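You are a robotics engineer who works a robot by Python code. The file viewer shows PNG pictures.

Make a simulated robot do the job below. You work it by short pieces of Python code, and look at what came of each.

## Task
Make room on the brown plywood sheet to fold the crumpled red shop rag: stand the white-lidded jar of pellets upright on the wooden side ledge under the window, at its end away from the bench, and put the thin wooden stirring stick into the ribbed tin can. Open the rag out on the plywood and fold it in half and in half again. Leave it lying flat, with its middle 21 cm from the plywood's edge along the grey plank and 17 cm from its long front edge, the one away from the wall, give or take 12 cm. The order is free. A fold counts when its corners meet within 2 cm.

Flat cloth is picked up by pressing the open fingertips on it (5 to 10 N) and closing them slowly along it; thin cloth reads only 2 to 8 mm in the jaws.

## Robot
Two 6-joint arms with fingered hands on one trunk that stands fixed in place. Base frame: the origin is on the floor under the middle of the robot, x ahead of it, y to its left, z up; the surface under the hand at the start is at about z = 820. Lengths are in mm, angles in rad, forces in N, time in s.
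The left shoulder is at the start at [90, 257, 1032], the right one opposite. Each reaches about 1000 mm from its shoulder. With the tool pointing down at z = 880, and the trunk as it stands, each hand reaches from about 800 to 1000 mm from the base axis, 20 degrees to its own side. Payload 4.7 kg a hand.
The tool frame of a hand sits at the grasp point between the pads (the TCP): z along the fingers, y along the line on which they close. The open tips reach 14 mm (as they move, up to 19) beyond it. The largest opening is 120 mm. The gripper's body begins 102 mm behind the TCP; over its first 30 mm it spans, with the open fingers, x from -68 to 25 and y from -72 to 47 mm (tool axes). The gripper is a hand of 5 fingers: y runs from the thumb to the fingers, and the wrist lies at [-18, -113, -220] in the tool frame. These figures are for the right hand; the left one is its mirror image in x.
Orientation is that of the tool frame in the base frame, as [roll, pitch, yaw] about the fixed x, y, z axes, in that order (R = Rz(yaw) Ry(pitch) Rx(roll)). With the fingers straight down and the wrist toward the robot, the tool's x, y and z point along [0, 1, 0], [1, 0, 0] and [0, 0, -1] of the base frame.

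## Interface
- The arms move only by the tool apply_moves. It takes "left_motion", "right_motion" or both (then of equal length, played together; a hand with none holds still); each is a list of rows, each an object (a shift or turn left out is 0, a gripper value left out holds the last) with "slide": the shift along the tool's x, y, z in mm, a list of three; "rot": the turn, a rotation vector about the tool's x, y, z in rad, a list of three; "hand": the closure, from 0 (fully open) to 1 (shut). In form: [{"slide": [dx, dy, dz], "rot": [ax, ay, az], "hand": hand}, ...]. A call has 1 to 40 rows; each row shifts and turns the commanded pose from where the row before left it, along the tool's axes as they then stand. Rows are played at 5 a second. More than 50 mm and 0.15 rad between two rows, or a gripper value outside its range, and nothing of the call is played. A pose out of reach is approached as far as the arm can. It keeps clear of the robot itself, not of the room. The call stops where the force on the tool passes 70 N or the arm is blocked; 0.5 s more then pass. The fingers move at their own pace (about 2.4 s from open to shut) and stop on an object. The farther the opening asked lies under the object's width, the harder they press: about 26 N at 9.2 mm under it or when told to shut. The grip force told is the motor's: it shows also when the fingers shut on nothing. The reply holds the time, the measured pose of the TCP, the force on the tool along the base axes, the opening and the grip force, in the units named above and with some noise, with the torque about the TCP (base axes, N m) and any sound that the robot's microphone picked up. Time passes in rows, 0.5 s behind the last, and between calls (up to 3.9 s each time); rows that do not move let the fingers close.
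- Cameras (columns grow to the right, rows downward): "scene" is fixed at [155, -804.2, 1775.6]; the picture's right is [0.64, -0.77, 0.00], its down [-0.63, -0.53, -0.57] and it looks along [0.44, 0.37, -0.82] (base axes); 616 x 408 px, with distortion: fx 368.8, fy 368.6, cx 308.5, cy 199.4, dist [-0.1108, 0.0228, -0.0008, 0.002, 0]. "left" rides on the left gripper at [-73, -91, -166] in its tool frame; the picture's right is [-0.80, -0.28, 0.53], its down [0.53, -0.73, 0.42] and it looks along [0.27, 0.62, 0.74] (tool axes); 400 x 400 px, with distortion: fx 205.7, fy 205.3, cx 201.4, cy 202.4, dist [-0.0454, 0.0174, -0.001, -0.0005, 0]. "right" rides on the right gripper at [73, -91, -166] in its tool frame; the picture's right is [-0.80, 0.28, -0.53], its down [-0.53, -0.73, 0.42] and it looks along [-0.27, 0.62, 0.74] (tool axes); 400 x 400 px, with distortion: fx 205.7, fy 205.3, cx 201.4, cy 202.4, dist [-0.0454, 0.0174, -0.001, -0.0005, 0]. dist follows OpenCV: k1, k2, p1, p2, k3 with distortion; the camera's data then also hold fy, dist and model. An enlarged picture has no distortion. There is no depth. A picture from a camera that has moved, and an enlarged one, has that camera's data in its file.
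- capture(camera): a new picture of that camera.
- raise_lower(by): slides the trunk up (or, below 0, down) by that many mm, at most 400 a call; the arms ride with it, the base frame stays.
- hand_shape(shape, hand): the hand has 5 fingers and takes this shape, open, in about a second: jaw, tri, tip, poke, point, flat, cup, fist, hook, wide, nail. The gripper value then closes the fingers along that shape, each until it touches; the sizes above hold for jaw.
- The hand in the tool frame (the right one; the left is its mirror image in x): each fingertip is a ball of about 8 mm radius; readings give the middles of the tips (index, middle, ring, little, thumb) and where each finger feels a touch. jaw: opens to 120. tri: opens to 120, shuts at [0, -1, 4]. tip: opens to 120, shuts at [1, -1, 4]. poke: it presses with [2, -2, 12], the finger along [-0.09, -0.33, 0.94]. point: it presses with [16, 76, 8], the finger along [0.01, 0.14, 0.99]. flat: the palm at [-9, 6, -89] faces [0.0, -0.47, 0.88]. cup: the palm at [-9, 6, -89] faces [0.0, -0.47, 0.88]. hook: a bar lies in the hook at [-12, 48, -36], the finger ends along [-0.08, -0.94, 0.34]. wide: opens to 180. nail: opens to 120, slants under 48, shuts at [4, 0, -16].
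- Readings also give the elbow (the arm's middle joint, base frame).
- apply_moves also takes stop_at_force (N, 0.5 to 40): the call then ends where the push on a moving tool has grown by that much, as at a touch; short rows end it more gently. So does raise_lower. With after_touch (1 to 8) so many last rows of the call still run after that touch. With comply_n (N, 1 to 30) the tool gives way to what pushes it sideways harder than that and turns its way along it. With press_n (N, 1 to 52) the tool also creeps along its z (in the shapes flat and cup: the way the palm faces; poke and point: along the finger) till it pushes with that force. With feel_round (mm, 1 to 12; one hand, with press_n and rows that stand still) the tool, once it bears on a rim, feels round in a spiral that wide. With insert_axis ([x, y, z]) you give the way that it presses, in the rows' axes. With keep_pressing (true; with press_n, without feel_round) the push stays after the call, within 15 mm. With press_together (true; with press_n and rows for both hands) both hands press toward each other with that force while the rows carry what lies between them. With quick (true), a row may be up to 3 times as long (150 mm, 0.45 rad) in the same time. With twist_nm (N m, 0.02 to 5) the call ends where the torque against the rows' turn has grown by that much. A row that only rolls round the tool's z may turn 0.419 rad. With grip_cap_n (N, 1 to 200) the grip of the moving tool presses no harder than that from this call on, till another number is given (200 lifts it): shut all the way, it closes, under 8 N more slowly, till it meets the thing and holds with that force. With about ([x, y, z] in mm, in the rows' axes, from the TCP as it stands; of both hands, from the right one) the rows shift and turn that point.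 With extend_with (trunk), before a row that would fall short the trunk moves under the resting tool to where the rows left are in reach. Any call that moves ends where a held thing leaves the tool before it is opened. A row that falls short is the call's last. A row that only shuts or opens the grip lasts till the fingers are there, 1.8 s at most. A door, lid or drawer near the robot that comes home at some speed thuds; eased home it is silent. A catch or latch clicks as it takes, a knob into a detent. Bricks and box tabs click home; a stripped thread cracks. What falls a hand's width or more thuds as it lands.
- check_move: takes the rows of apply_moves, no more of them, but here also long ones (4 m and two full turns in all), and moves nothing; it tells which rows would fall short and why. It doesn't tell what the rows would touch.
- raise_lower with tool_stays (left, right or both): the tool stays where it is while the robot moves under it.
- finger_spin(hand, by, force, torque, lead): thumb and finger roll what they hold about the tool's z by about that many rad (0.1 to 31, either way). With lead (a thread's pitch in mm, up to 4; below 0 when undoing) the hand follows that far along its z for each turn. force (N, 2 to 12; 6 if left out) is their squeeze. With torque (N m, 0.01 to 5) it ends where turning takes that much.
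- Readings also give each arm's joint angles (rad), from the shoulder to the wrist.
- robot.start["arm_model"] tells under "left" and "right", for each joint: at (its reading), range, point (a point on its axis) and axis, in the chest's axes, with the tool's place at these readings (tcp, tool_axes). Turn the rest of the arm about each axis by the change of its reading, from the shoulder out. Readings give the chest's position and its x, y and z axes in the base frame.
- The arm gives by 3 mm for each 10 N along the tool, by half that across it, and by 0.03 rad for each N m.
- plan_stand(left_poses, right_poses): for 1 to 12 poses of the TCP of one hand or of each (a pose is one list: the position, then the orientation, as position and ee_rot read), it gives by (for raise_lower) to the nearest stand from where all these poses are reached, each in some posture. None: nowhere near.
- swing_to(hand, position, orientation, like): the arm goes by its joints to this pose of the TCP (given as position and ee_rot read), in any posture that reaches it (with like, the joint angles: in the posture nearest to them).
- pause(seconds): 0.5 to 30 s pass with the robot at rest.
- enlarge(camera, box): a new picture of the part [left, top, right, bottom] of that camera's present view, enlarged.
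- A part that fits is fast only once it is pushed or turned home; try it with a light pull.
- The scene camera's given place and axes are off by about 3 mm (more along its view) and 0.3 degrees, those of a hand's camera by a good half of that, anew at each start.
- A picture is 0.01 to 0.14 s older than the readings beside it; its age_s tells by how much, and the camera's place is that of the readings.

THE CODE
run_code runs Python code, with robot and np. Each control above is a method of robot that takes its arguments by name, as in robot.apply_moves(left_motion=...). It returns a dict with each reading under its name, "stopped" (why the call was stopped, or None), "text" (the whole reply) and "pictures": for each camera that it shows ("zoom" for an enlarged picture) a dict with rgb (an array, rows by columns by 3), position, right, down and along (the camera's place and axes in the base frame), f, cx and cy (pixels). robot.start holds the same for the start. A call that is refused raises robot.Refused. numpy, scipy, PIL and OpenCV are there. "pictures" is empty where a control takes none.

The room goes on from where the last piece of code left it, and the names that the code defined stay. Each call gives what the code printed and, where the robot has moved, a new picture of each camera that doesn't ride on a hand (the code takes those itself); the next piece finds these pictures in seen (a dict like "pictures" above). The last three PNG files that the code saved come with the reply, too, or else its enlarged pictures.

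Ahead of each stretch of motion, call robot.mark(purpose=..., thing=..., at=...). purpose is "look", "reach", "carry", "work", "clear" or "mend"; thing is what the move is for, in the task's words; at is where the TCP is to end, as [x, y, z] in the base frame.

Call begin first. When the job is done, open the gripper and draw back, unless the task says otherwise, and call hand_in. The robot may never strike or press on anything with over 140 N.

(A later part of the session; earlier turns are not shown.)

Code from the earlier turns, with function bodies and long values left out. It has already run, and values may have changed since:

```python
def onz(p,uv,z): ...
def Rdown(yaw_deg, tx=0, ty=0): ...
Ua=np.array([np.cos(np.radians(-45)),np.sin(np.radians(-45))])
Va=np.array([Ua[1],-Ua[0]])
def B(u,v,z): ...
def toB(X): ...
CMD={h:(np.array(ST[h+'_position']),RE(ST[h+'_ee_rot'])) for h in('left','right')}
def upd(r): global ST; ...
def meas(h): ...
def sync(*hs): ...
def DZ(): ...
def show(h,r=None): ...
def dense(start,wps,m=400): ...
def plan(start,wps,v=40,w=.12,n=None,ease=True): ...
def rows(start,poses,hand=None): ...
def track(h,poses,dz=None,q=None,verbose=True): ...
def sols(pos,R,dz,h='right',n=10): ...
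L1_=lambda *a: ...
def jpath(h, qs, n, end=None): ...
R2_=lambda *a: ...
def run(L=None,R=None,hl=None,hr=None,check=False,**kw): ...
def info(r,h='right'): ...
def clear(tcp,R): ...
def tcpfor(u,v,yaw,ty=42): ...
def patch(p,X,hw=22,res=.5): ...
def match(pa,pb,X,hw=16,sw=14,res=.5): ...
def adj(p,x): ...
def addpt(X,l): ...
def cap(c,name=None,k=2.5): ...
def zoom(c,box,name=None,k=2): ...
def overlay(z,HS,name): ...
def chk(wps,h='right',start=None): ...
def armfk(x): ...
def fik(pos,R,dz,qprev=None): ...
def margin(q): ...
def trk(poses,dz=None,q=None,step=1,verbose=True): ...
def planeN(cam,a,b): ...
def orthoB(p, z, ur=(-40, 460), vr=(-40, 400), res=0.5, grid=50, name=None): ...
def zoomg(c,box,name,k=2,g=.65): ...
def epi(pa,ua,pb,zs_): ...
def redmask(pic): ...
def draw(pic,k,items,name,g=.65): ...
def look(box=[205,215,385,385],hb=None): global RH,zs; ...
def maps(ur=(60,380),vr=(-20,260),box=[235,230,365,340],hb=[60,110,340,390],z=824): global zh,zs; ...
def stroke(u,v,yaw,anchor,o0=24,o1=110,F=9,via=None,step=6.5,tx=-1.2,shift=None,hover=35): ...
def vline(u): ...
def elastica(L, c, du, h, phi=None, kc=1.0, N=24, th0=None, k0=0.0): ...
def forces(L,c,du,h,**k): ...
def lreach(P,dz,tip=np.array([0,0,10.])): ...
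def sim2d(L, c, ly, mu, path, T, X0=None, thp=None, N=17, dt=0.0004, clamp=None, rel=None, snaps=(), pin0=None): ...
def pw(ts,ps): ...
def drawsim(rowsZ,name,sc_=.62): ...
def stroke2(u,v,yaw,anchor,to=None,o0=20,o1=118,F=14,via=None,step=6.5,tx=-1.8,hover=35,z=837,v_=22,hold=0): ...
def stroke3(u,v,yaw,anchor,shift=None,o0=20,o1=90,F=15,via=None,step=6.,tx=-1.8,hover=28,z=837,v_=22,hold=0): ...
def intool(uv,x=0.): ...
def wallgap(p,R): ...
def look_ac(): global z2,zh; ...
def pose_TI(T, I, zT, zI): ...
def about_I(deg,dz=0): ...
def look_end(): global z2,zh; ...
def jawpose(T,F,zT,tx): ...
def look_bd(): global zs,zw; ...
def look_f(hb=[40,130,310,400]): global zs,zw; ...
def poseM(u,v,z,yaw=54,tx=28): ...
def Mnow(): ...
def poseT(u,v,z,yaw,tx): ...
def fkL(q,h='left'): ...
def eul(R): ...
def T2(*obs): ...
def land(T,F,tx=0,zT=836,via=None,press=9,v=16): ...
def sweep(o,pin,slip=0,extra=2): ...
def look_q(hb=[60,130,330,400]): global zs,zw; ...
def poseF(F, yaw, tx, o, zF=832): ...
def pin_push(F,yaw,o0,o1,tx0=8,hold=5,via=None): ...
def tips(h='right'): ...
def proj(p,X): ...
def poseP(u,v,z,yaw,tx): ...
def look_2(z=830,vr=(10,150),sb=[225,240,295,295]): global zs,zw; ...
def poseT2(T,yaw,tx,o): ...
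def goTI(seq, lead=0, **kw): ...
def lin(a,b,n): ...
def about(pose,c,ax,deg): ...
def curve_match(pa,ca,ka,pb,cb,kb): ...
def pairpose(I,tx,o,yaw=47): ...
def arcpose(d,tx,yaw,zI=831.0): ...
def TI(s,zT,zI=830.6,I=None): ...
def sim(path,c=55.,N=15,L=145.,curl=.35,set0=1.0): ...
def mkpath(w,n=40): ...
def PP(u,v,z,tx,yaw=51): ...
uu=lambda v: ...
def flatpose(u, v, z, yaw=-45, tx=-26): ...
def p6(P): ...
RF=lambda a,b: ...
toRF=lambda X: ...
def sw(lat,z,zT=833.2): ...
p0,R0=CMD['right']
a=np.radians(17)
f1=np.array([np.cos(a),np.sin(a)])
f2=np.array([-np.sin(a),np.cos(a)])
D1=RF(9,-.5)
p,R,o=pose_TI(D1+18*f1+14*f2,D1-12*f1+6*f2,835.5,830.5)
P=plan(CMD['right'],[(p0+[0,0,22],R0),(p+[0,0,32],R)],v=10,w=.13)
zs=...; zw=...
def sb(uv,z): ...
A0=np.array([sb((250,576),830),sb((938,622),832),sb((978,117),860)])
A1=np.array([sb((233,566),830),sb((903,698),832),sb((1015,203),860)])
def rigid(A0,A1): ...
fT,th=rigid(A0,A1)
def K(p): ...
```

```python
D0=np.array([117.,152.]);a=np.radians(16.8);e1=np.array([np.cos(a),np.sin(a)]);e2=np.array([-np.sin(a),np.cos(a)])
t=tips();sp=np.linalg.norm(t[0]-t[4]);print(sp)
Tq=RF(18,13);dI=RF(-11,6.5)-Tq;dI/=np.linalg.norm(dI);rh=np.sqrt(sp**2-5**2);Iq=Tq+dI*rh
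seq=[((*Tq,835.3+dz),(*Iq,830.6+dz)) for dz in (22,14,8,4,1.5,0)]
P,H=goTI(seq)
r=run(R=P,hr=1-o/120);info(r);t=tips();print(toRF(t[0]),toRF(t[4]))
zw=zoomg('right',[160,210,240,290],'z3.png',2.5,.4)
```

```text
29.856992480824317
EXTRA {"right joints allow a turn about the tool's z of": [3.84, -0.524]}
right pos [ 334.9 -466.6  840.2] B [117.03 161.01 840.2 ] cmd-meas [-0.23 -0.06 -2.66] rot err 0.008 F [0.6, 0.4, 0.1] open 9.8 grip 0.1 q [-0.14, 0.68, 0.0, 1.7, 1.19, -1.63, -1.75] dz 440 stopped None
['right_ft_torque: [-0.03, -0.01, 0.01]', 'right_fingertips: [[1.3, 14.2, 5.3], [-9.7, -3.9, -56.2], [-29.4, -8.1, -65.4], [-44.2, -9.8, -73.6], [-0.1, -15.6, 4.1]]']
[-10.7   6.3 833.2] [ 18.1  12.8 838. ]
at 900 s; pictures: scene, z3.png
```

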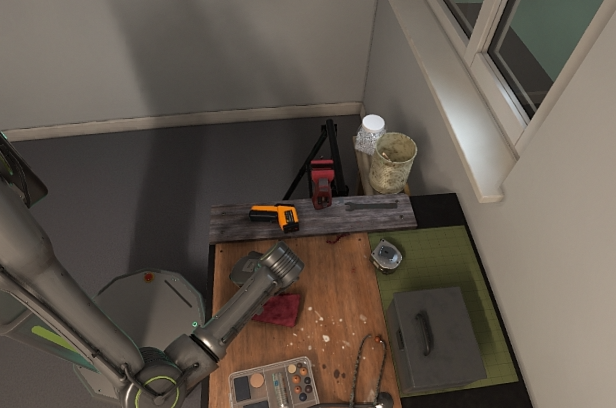

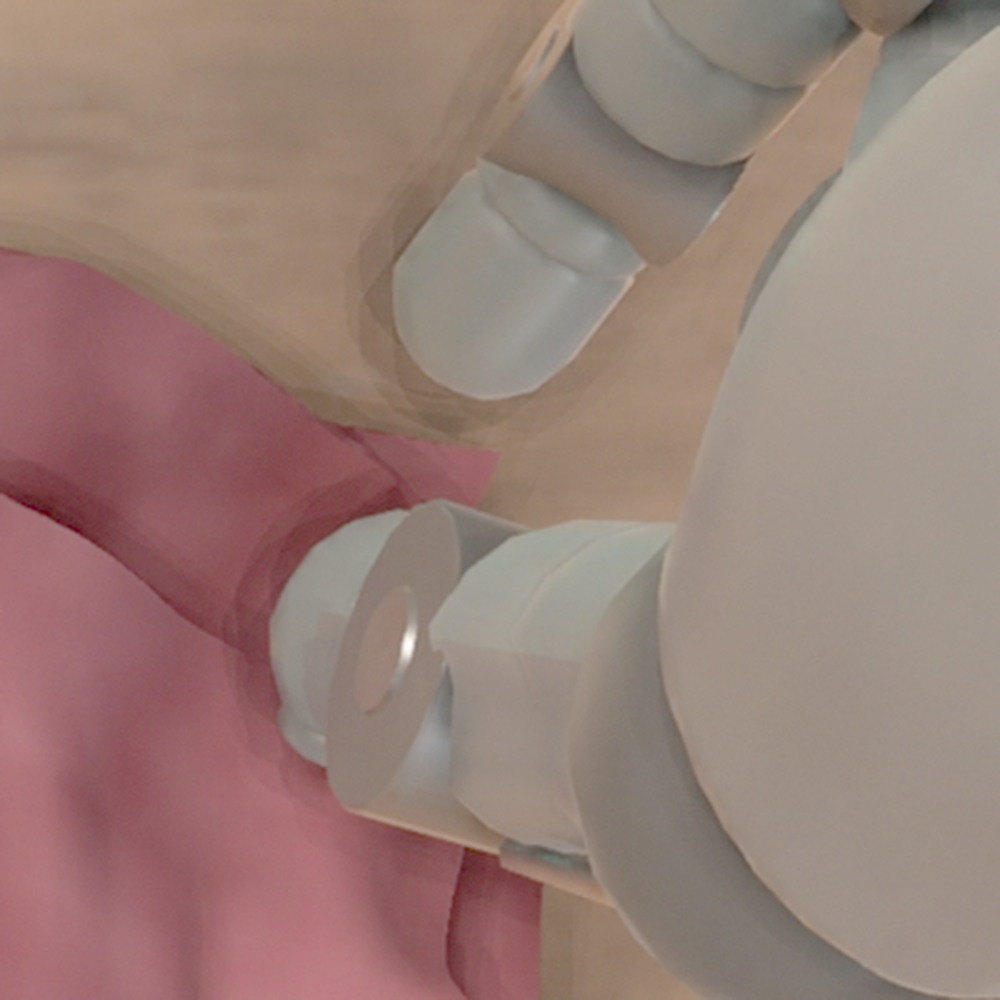

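```python
print('D',[toRF(toB(onz(zw,np.array((500,453))/2.5,z))) for z in (824,828,832)])
keep=CMD['right']
P=[(keep[0]+[0,0,-dz],keep[1]) for dz in (1.5,2.7)]
r=run(R=P,hr=1-o/120);info(r);t=tips();print(toRF(t[0]),toRF(t[4]))
zw=zoomg('right',[170,220,230,280],'z3.png',2.5,.4)
```

```text
D [array([ -0.9,  -1.1, 824. ]), array([  0.2,   1. , 828. ]), array([  1.3,   3.1, 832. ])]
EXTRA {'right_touch': [[4.9, 15.7, 15.5], None, None, None, None], "right joints allow a turn about the tool's z of": [3.84, -0.524]}
right pos [ 335.7 -466.5  837.6] B [117.52 160.37 837.6 ] cmd-meas [-1.03 -0.16 -2.76] rot err 0.008 F [0.9, -1.2, 1.0] open 13.3 grip 0.0 q [-0.14, 0.68, 0.0, 1.7, 1.19, -1.62, -1.76] dz 440 stopped None
['right_ft_torque: [-0.01, 0.0, -0.01]', 'right_fingertips: [[1.3, 14.2, 5.3], [-9.7, -3.9, -56.2], [-29.4, -8.1, -65.4], [-44.2, -9.8, -73.6], [0.6, -16.0, 3.2]]', 'right_touch: [[4.9, 15.7, 15.5], -, -, -, -]']
[-10.4   5.5 830.6] [ 18.4  12.8 836.4]
at 901 s; pictures: scene, z3.png
```

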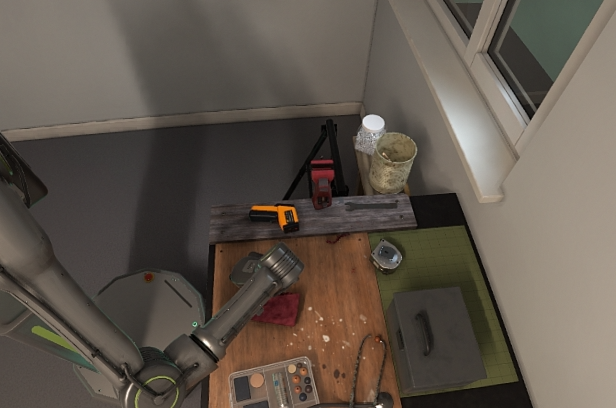

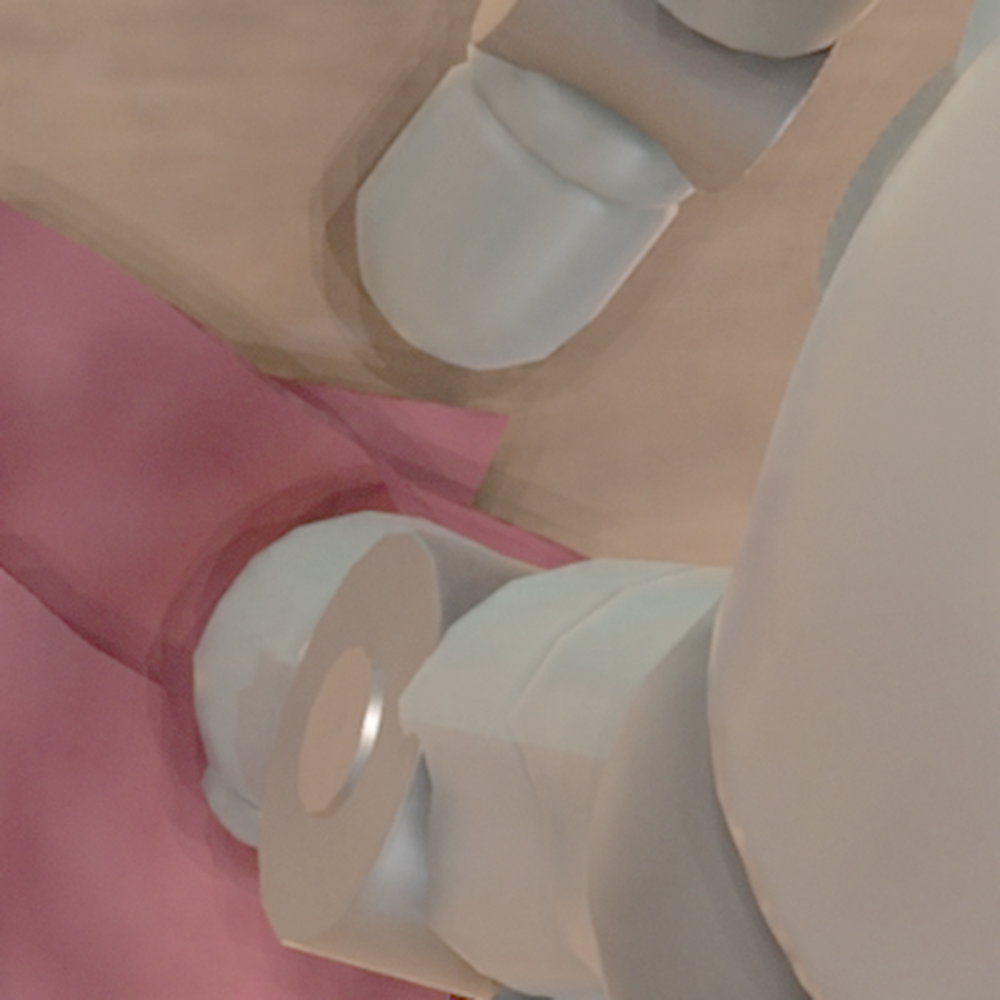

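```python
print('D',[toRF(toB(onz(zw,np.array((510,415))/2.5,z))) for z in (824,828,832)])
t=tips()
seq=[((*t[4][:2],zT),(*t[0][:2],830.6)) for zT in (835,833.8,832.8)]
P,H=goTI(seq);P=[(p+[0,0,-1.5],R) for p,R in P]
r=run(R=P,hr=1-o/120);info(r);t=tips();print(toRF(t[0]),toRF(t[4]))
zw=zoomg('right',[170,220,230,280],'z3.png',2.5,.4)
```

```text
D [array([ -2.8,  -0.1, 824. ]), array([ -1.7,   2. , 828. ]), array([ -0.6,   4.1, 832. ])]
EXTRA {"right joints allow a turn about the tool's z of": [3.84, -0.524]}
right pos [ 336.1 -466.8  838.1] B [118.02 160.3  838.1 ] cmd-meas [-0.29 -0.12 -3.64] rot err 0.012 F [-0.6, -3.1, 13.7] open 14.6 grip 0.0 q [-0.12, 0.7, 0.0, 1.6, 1.31, -1.64, -1.82] dz 441 stopped None
['right_ft_torque: [-0.33, -0.07, -0.03]', 'right_fingertips: [[1.1, 14.8, 5.7], [-9.7, -3.9, -56.2], [-29.4, -8.1, -65.4], [-44.2, -9.8, -73.6], [0.2, -17.1, 5.1]]']
[-11.1   4.9 832.2] [ 19.9  12.3 833.3]
at 902 s; pictures: scene, z3.png
```

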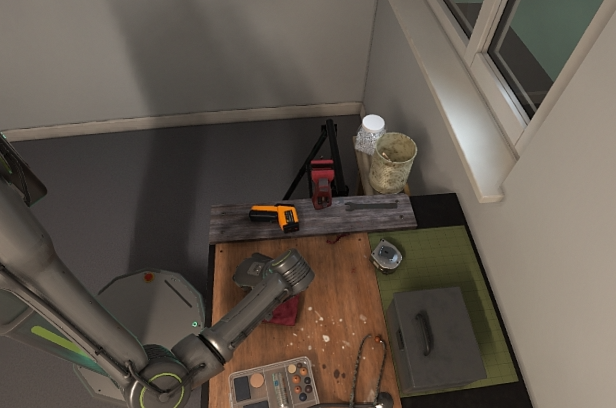

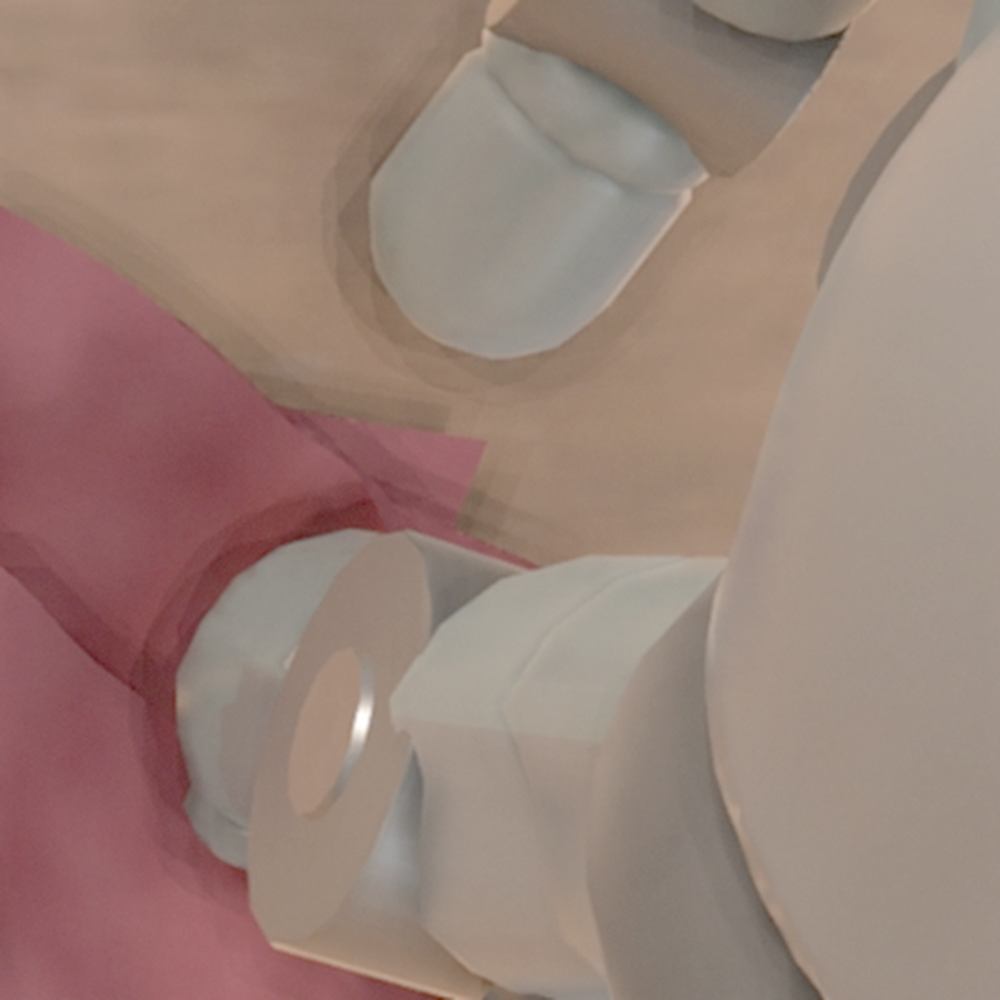

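```python
print('D',[toRF(toB(onz(zw,np.array((487,443))/2.5,z))) for z in (824,828,832)], toRF(toB(zw['position'])))
print('sh',[toRF(toB(onz(zw,np.array(uv)/2.5,820))) for uv in [(447,408),(510,455),(540,440),(300,385)]])
zw2=zoomg('right',[183,236,208,261],'z2.png',2.5,.35)
```

```text
D [array([ -0.7,  -0.8, 824. ]), array([  0.8,   1.5, 828. ]), array([  2.4,   3.8, 832. ])] [  70.1  102.7 1004.6]
sh [array([ -3.9,   0.1, 820. ]), array([ -1.9,  -4.8, 820. ]), array([ -3.4,  -7. , 820. ]), array([ -2.8,  10.8, 820. ])]
at 902 s; pictures: z2.png
```

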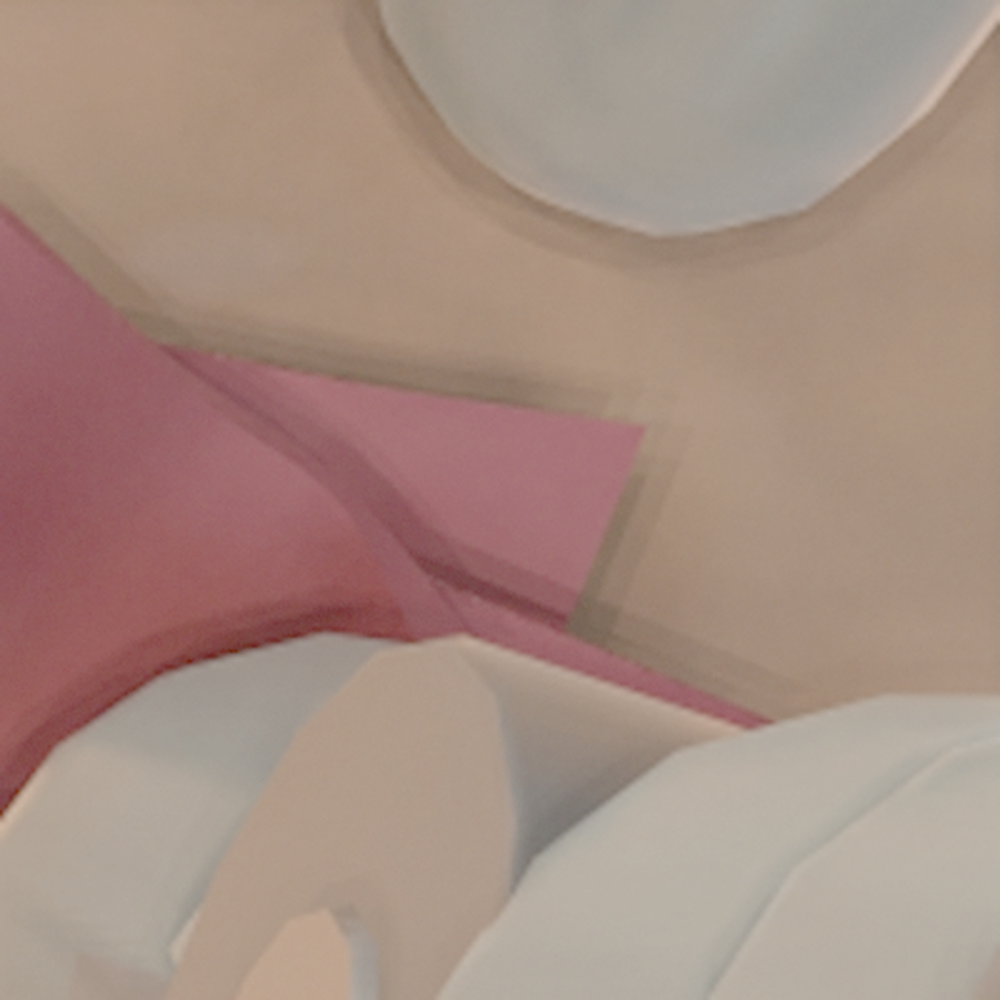

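```python
sync('right');p0,R0=CMD['right']
goal=(B(185,160,905),Rdown(-55,tx=18))
P=plan(CMD['right'],[(p0+[0,0,28],R0),(B(150,160,900),Rdown(25,tx=8)),goal],v=14,w=.14);print(len(P))
H=[1-o/120]*4+list(1-np.linspace(o+4,48,8)/120)+[1-48/120]*(len(P)-12)
if run(R=P,hr=H,check=True):
    robot.mark(purpose='mend',thing='red shop rag',at=[float(x) for x in P[-1][0]])
    r=run(R=P,hr=H);info(r);print(np.round(tips()[[0,4]],1))
    zw=zoomg('right',[120,190,260,330],'z3.png',2.5,.4)
    zs=zoomg('scene',[243,283,308,335],'z1.png',2.,.6)
    print(np.round(toB(zw['position'])))
```

```text
24
every row is in reach
EXTRA {"right joints allow a turn about the tool's z of": [0.524, -2.793]}
right pos [ 382.3 -515.6  896.9] B [185.19 162.14 896.9 ] cmd-meas [1.38 1.65 8.1 ] rot err 0.009 F [-0.3, 0.3, -1.0] open 47.7 grip 0.0 q [-0.2, 0.72, 0.0, 2.02, 0.41, -1.58, 1.17] dz 440 stopped None
['right_ft_torque: [0.02, -0.01, 0.0]', 'right_fingertips: [[-0.1, 32.3, 5.2], [-9.7, -3.9, -56.2], [-29.4, -8.1, -65.4], [-44.2, -9.8, -73.6], [-0.5, -32.9, 3.4]]']
[[213.7 167.3 881.8]
 [153.3 156.9 904. ]]
[ 162.   84. 1084.]
at 907 s; pictures: scene, z3.png, z1.png
```

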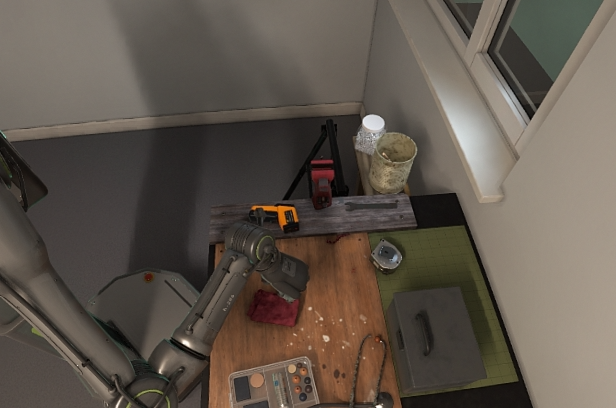

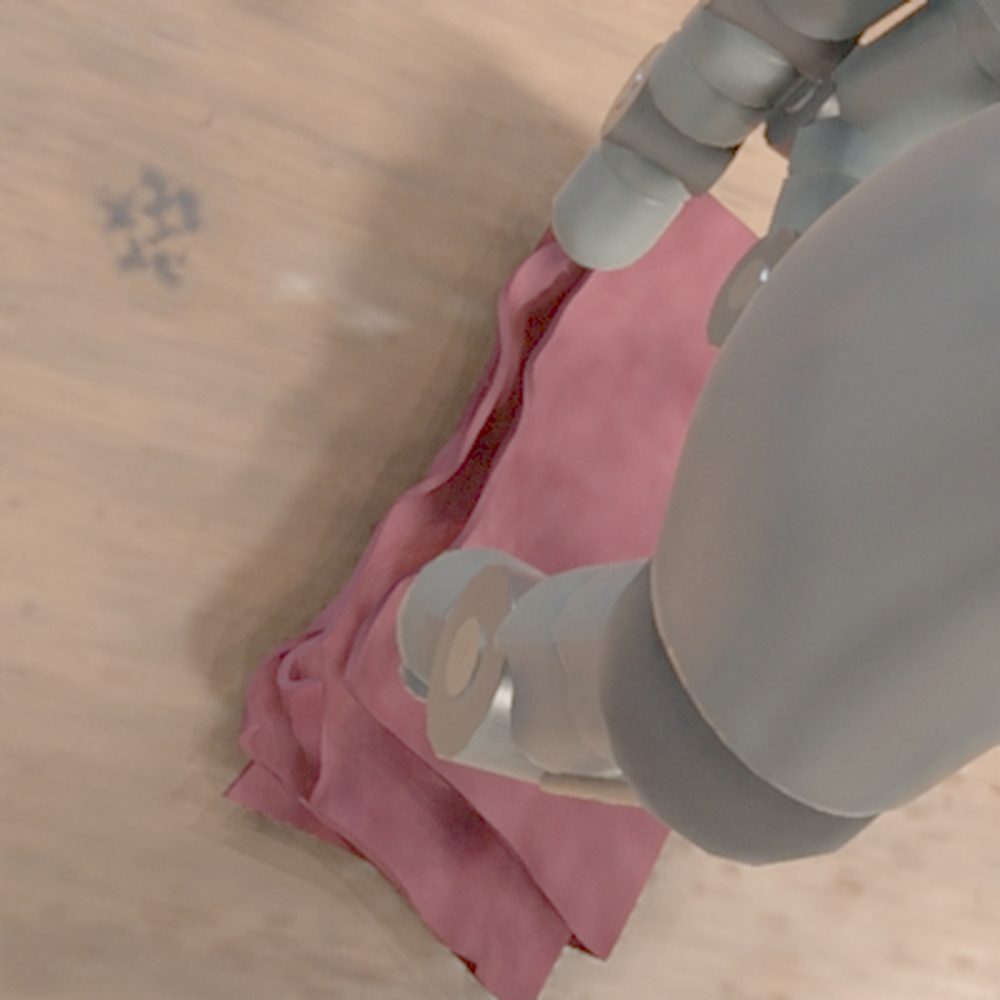

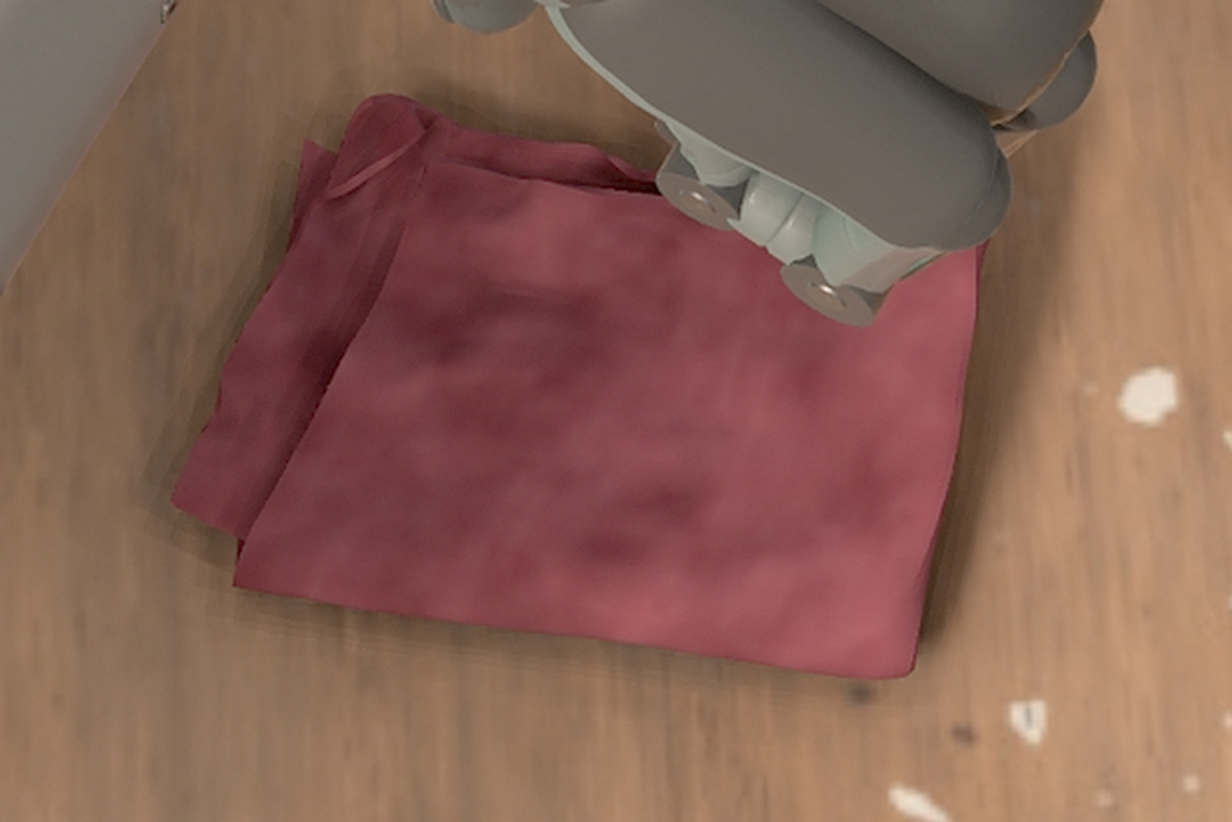

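```python
zw2=zoomg('right',[145,270,190,315],'z2.png',2.5,.35)
zs2=zoomg('scene',[249,286,274,308],'z4.png',2.,.45)
print('D',T2((zw,(225,795),2.5),(zs,(305,138),2)))
print('C',T2((zw,(345,675),2.5),(zs,(428,162),2)))
print('A',T2((zw,(322,682),2.5),(zs,(422,140),2)))
print('loopC',T2((zw,(606,960),2.5),(zs,(233,585),2)))
print('hloop',np.round(sb((912,672),832),1))
```

```text
D (array([112.2, 152.5, 831.3]), [0.2, 0.2])
C (array([134.9, 162.6, 841.1]), [0.1, 0.1])
A (array([133.6, 158.9, 842.1]), [0.4, 0.4])
loopC (array([ 99.6, 228.9, 829.6]), [0.3, 0.3])
hloop [212.7 254. ]
at 907 s; pictures: z2.png, z4.png
```

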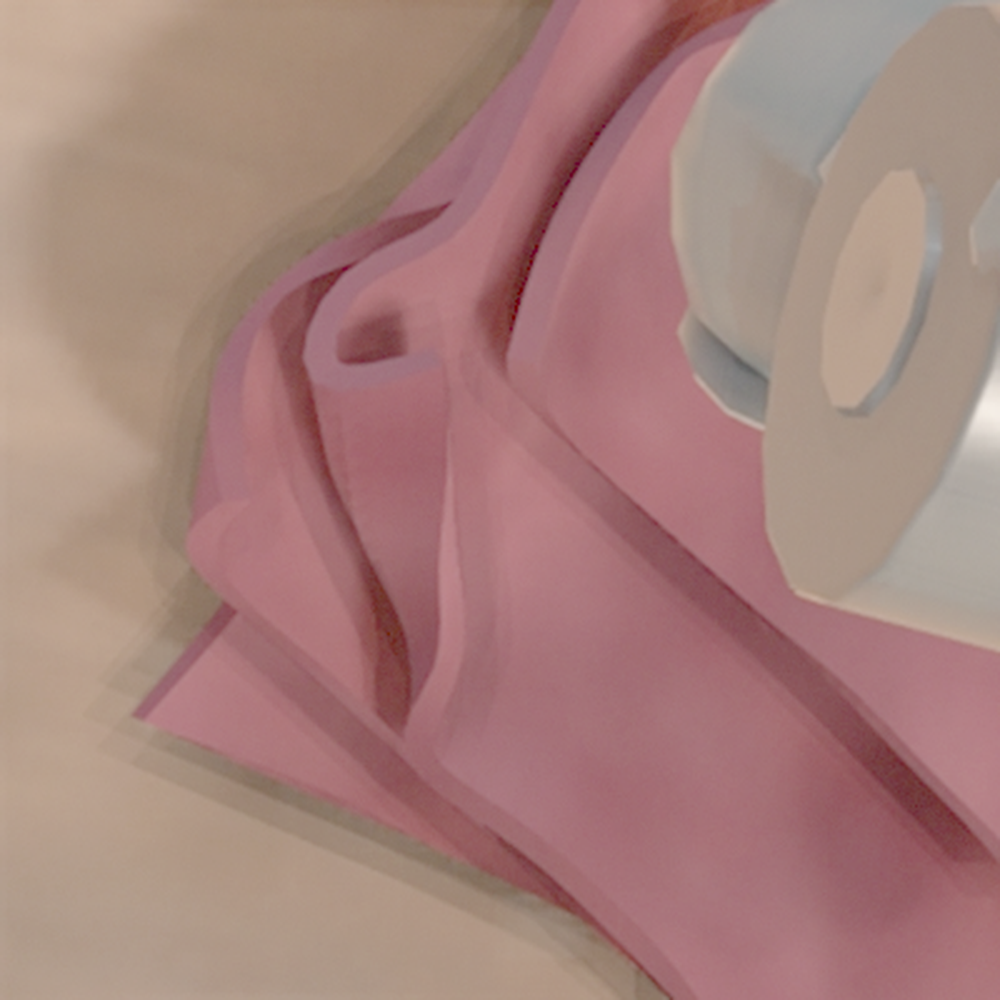

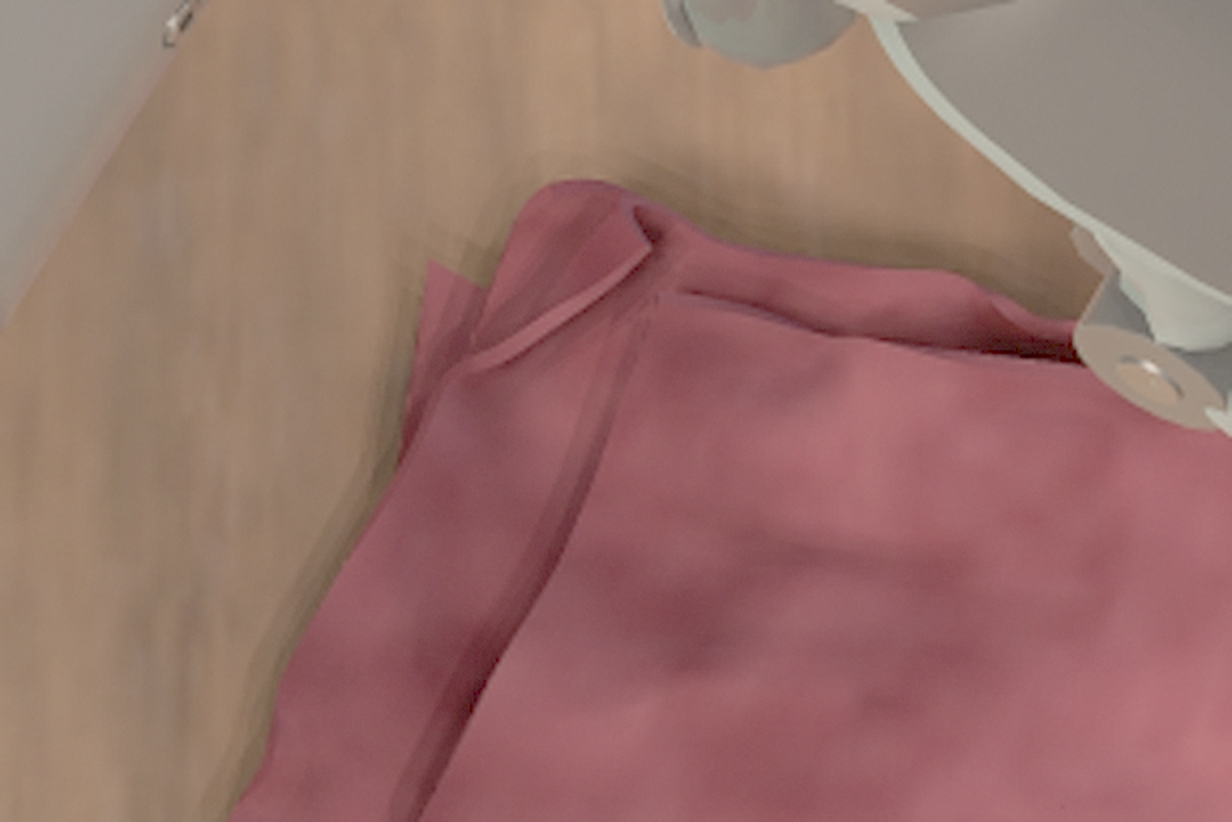

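```python
D0=np.array([112.2,152.5]);a=np.radians(12.5);e1=np.array([np.cos(a),np.sin(a)]);e2=np.array([-np.sin(a),np.cos(a)])
r=upd(robot.pause(seconds=.5));print(np.round(toB(meas('right')[0]),1))
o=48
def IP(lat,ln,z,tx,o=48,yaw=-48):
    R=Rdown(yaw,tx=tx);I=RF(lat,ln);return (B(I[0],I[1],z)-R@np.array([0,o/2+8.3,5.]),R)
wps=[IP(140,2,872,22),IP(143,5,843,25)]
P=plan(CMD['right'],wps,v=10,w=.1);print(len(P))
if run(R=P,hr=1-o/120,check=True):
    r=run(R=P,hr=1-o/120);info(r);t=tips();print(toRF(t[0]),toRF(t[4]),np.round(t[1:4]))
    zw=zoomg('right',[150,180,270,300],'z3.png',2.5,.4)
    zs=zoomg('scene',[243,283,318,340],'z1.png',2.,.6)
    print(toRF(toB(zw['position'])))
```

```text
[185.5 162.1 896.7]
10
every row is in reach
EXTRA {"right joints allow a turn about the tool's z of": [0.873, -2.618]}
right pos [ 389.8 -560.8  853.8] B [222.46 188.8  853.8 ] cmd-meas [2.15 0.52 7.38] rot err 0.010 F [0.7, -0.5, 0.1] open 47.7 grip 0.1 q [-0.15, 0.77, 0.0, 1.74, 0.6, -1.42, 0.92] dz 440 stopped None
['right_ft_torque: [-0.02, 0.03, 0.02]', 'right_fingertips: [[-0.1, 32.3, 5.2], [-9.7, -3.9, -56.2], [-29.4, -8.1, -65.4], [-44.2, -9.8, -73.6], [-0.5, -32.9, 3.4]]']
[142.1   7.3 835.2] [ 84.8  17.1 864.9] [[243. 200. 906.]
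 [242. 219. 916.]
 [243. 234. 924.]]
[  92.4  -60.1 1042.9]
at 910 s; pictures: scene, z3.png, z1.png
```

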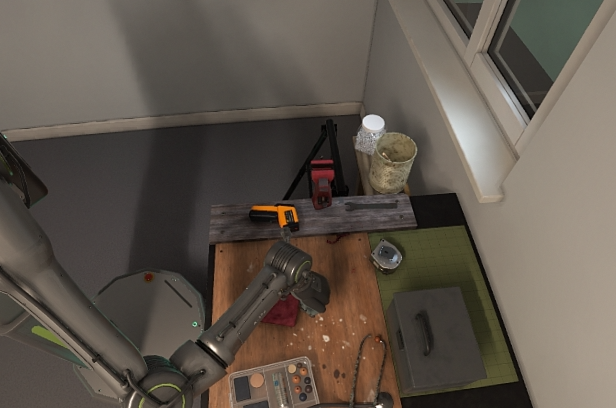

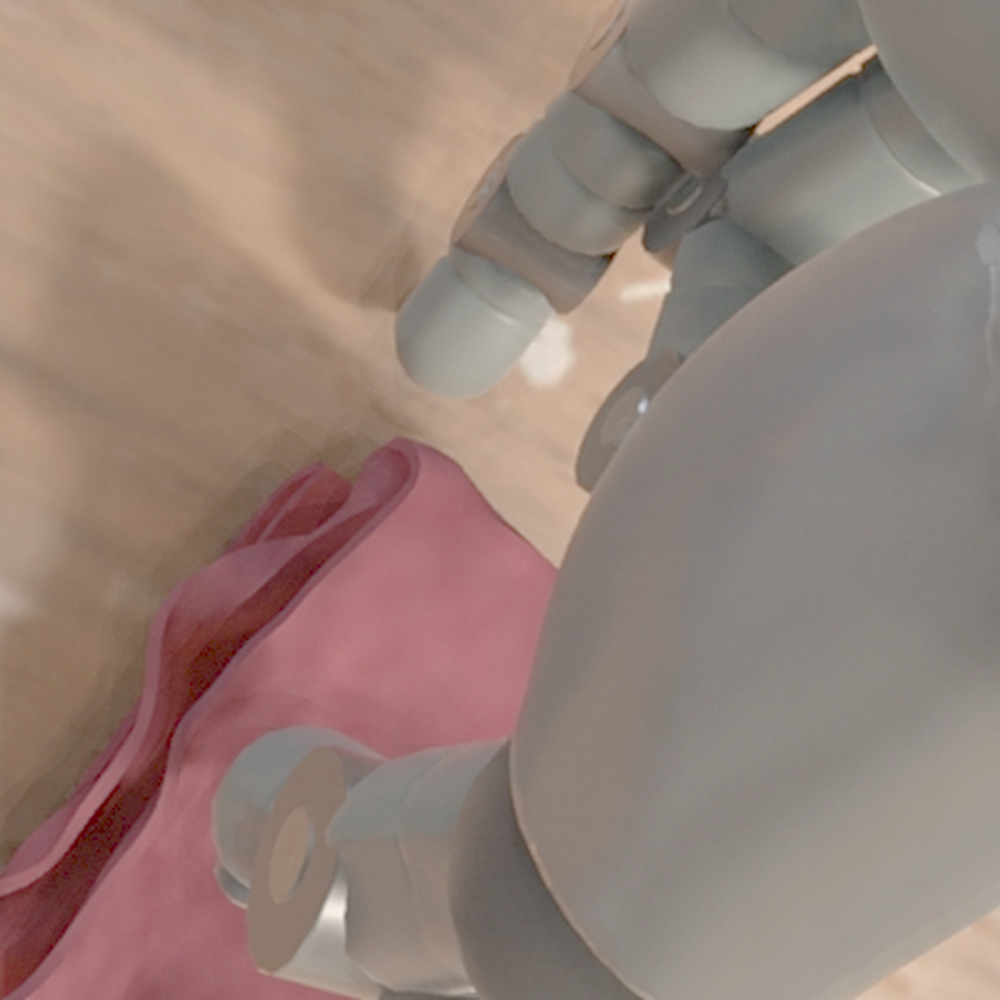

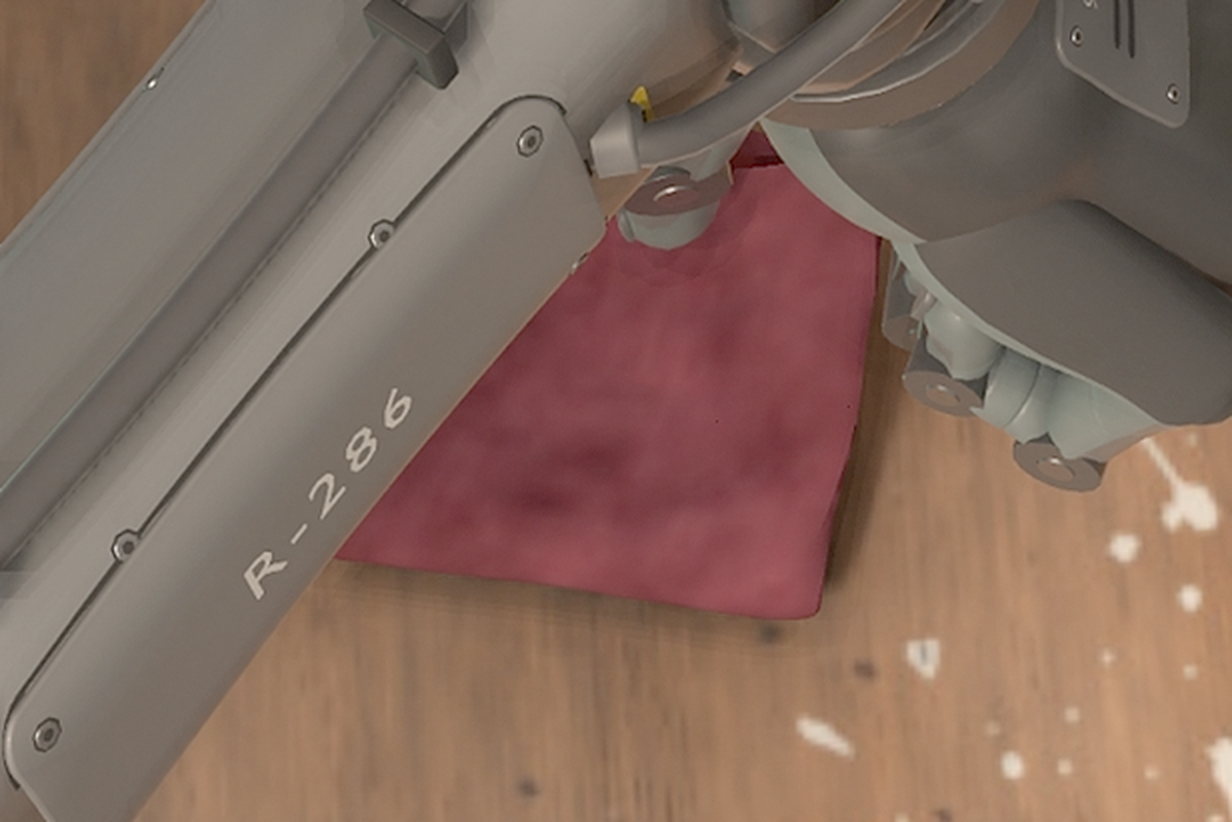

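```python
sync('right')
for nm,uv in [('HL',(320,463)),('HLb',(352,485)),('HR',(405,440)),('HRlow',(365,470)),('Abump',(165,610))]:
    print(nm,[toRF(toB(onz(zw,np.array(uv)/2.5,z))) for z in (826,832,845,852,858)])
zw2=zoomg('right',[170,220,220,270],'z2.png',2.5,.35)
```

```text
HL [array([119.6,   4.8, 826. ]), array([118.8,   3. , 832. ]), array([117.2,  -0.9, 845. ]), array([116.3,  -3. , 852. ]), array([115.6,  -4.8, 858. ])]
HLb [array([120.1,  10.2, 826. ]), array([119.4,   8.3, 832. ]), array([117.7,   4.1, 845. ]), array([116.8,   1.8, 852. ]), array([116. ,  -0.2, 858. ])]
HR [array([129.4,  12.3, 826. ]), array([128.4,  10.3, 832. ]), array([126.1,   6. , 845. ]), array([125. ,   3.6, 852. ]), array([123.9,   1.6, 858. ])]
HRlow [array([122.8,  10.4, 826. ]), array([121.9,   8.4, 832. ]), array([120.1,   4.2, 845. ]), array([119.1,   1.9, 852. ]), array([118.3,  -0. , 858. ])]
Abump [array([ 92.6,   0.6, 826. ]), array([ 92.6,  -1.1, 832. ]), array([ 92.6,  -4.7, 845. ]), array([ 92.5,  -6.7, 852. ]), array([ 92.5,  -8.4, 858. ])]
at 910 s; pictures: z2.png
```

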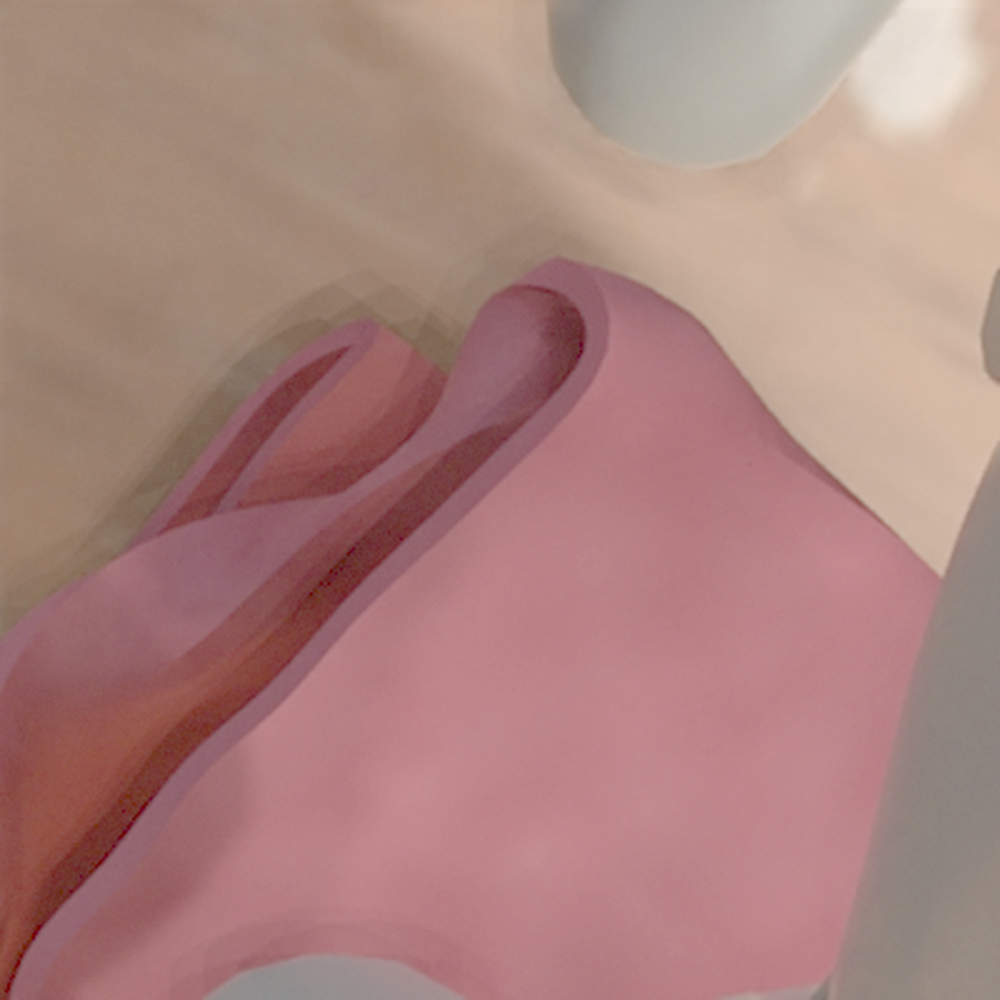

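```python
E1=np.r_[e1[0]*Ua+e1[1]*Va,0];E2=np.r_[e2[0]*Ua+e2[1]*Va,0]
def moveI(pts):
    sync('right');p0,R0=CMD['right'];c=toRF(tips()[0])
    return [(p0+(a-c[0])*E1+(b-c[1])*E2+[0,0,z-c[2]],R0) for a,b,z in pts]
P=moveI([(135,7.5,836),(129.5,8,837.5),(126,8.3,841),(120,9,843),(113,10,842.5),(111,10,838),(110.5,10,833.5)])
r=run(R=P,hr=1-o/120);info(r);t=tips();print(toRF(t[0]),toRF(t[4]))
zw=zoomg('right',[150,180,270,300],'z3.png',2.5,.4)
zs=zoomg('scene',[243,283,318,340],'z1.png',2.,.6)
```

```text
EXTRA {"right joints allow a turn about the tool's z of": [0.698, -2.443]}
right pos [ 370.4 -536.6  854. ] B [191.63 185.4  854.  ] cmd-meas [ 0.14  1.   -1.9 ] rot err 0.000 F [1.0, 0.5, 1.0] open 47.7 grip 0.0 q [-0.2, 0.74, 0.0, 1.82, 0.56, -1.45, 0.96] dz 440 stopped None
['right_ft_torque: [0.0, -0.03, 0.01]', 'right_fingertips: [[-0.1, 32.3, 5.2], [-9.7, -3.9, -56.2], [-29.4, -8.1, -65.4], [-44.2, -9.8, -73.6], [-0.5, -32.9, 3.4]]']
[111.2  10.7 835.4] [ 54.   20.5 865.1]
at 912 s; pictures: scene, z3.png, z1.png
```

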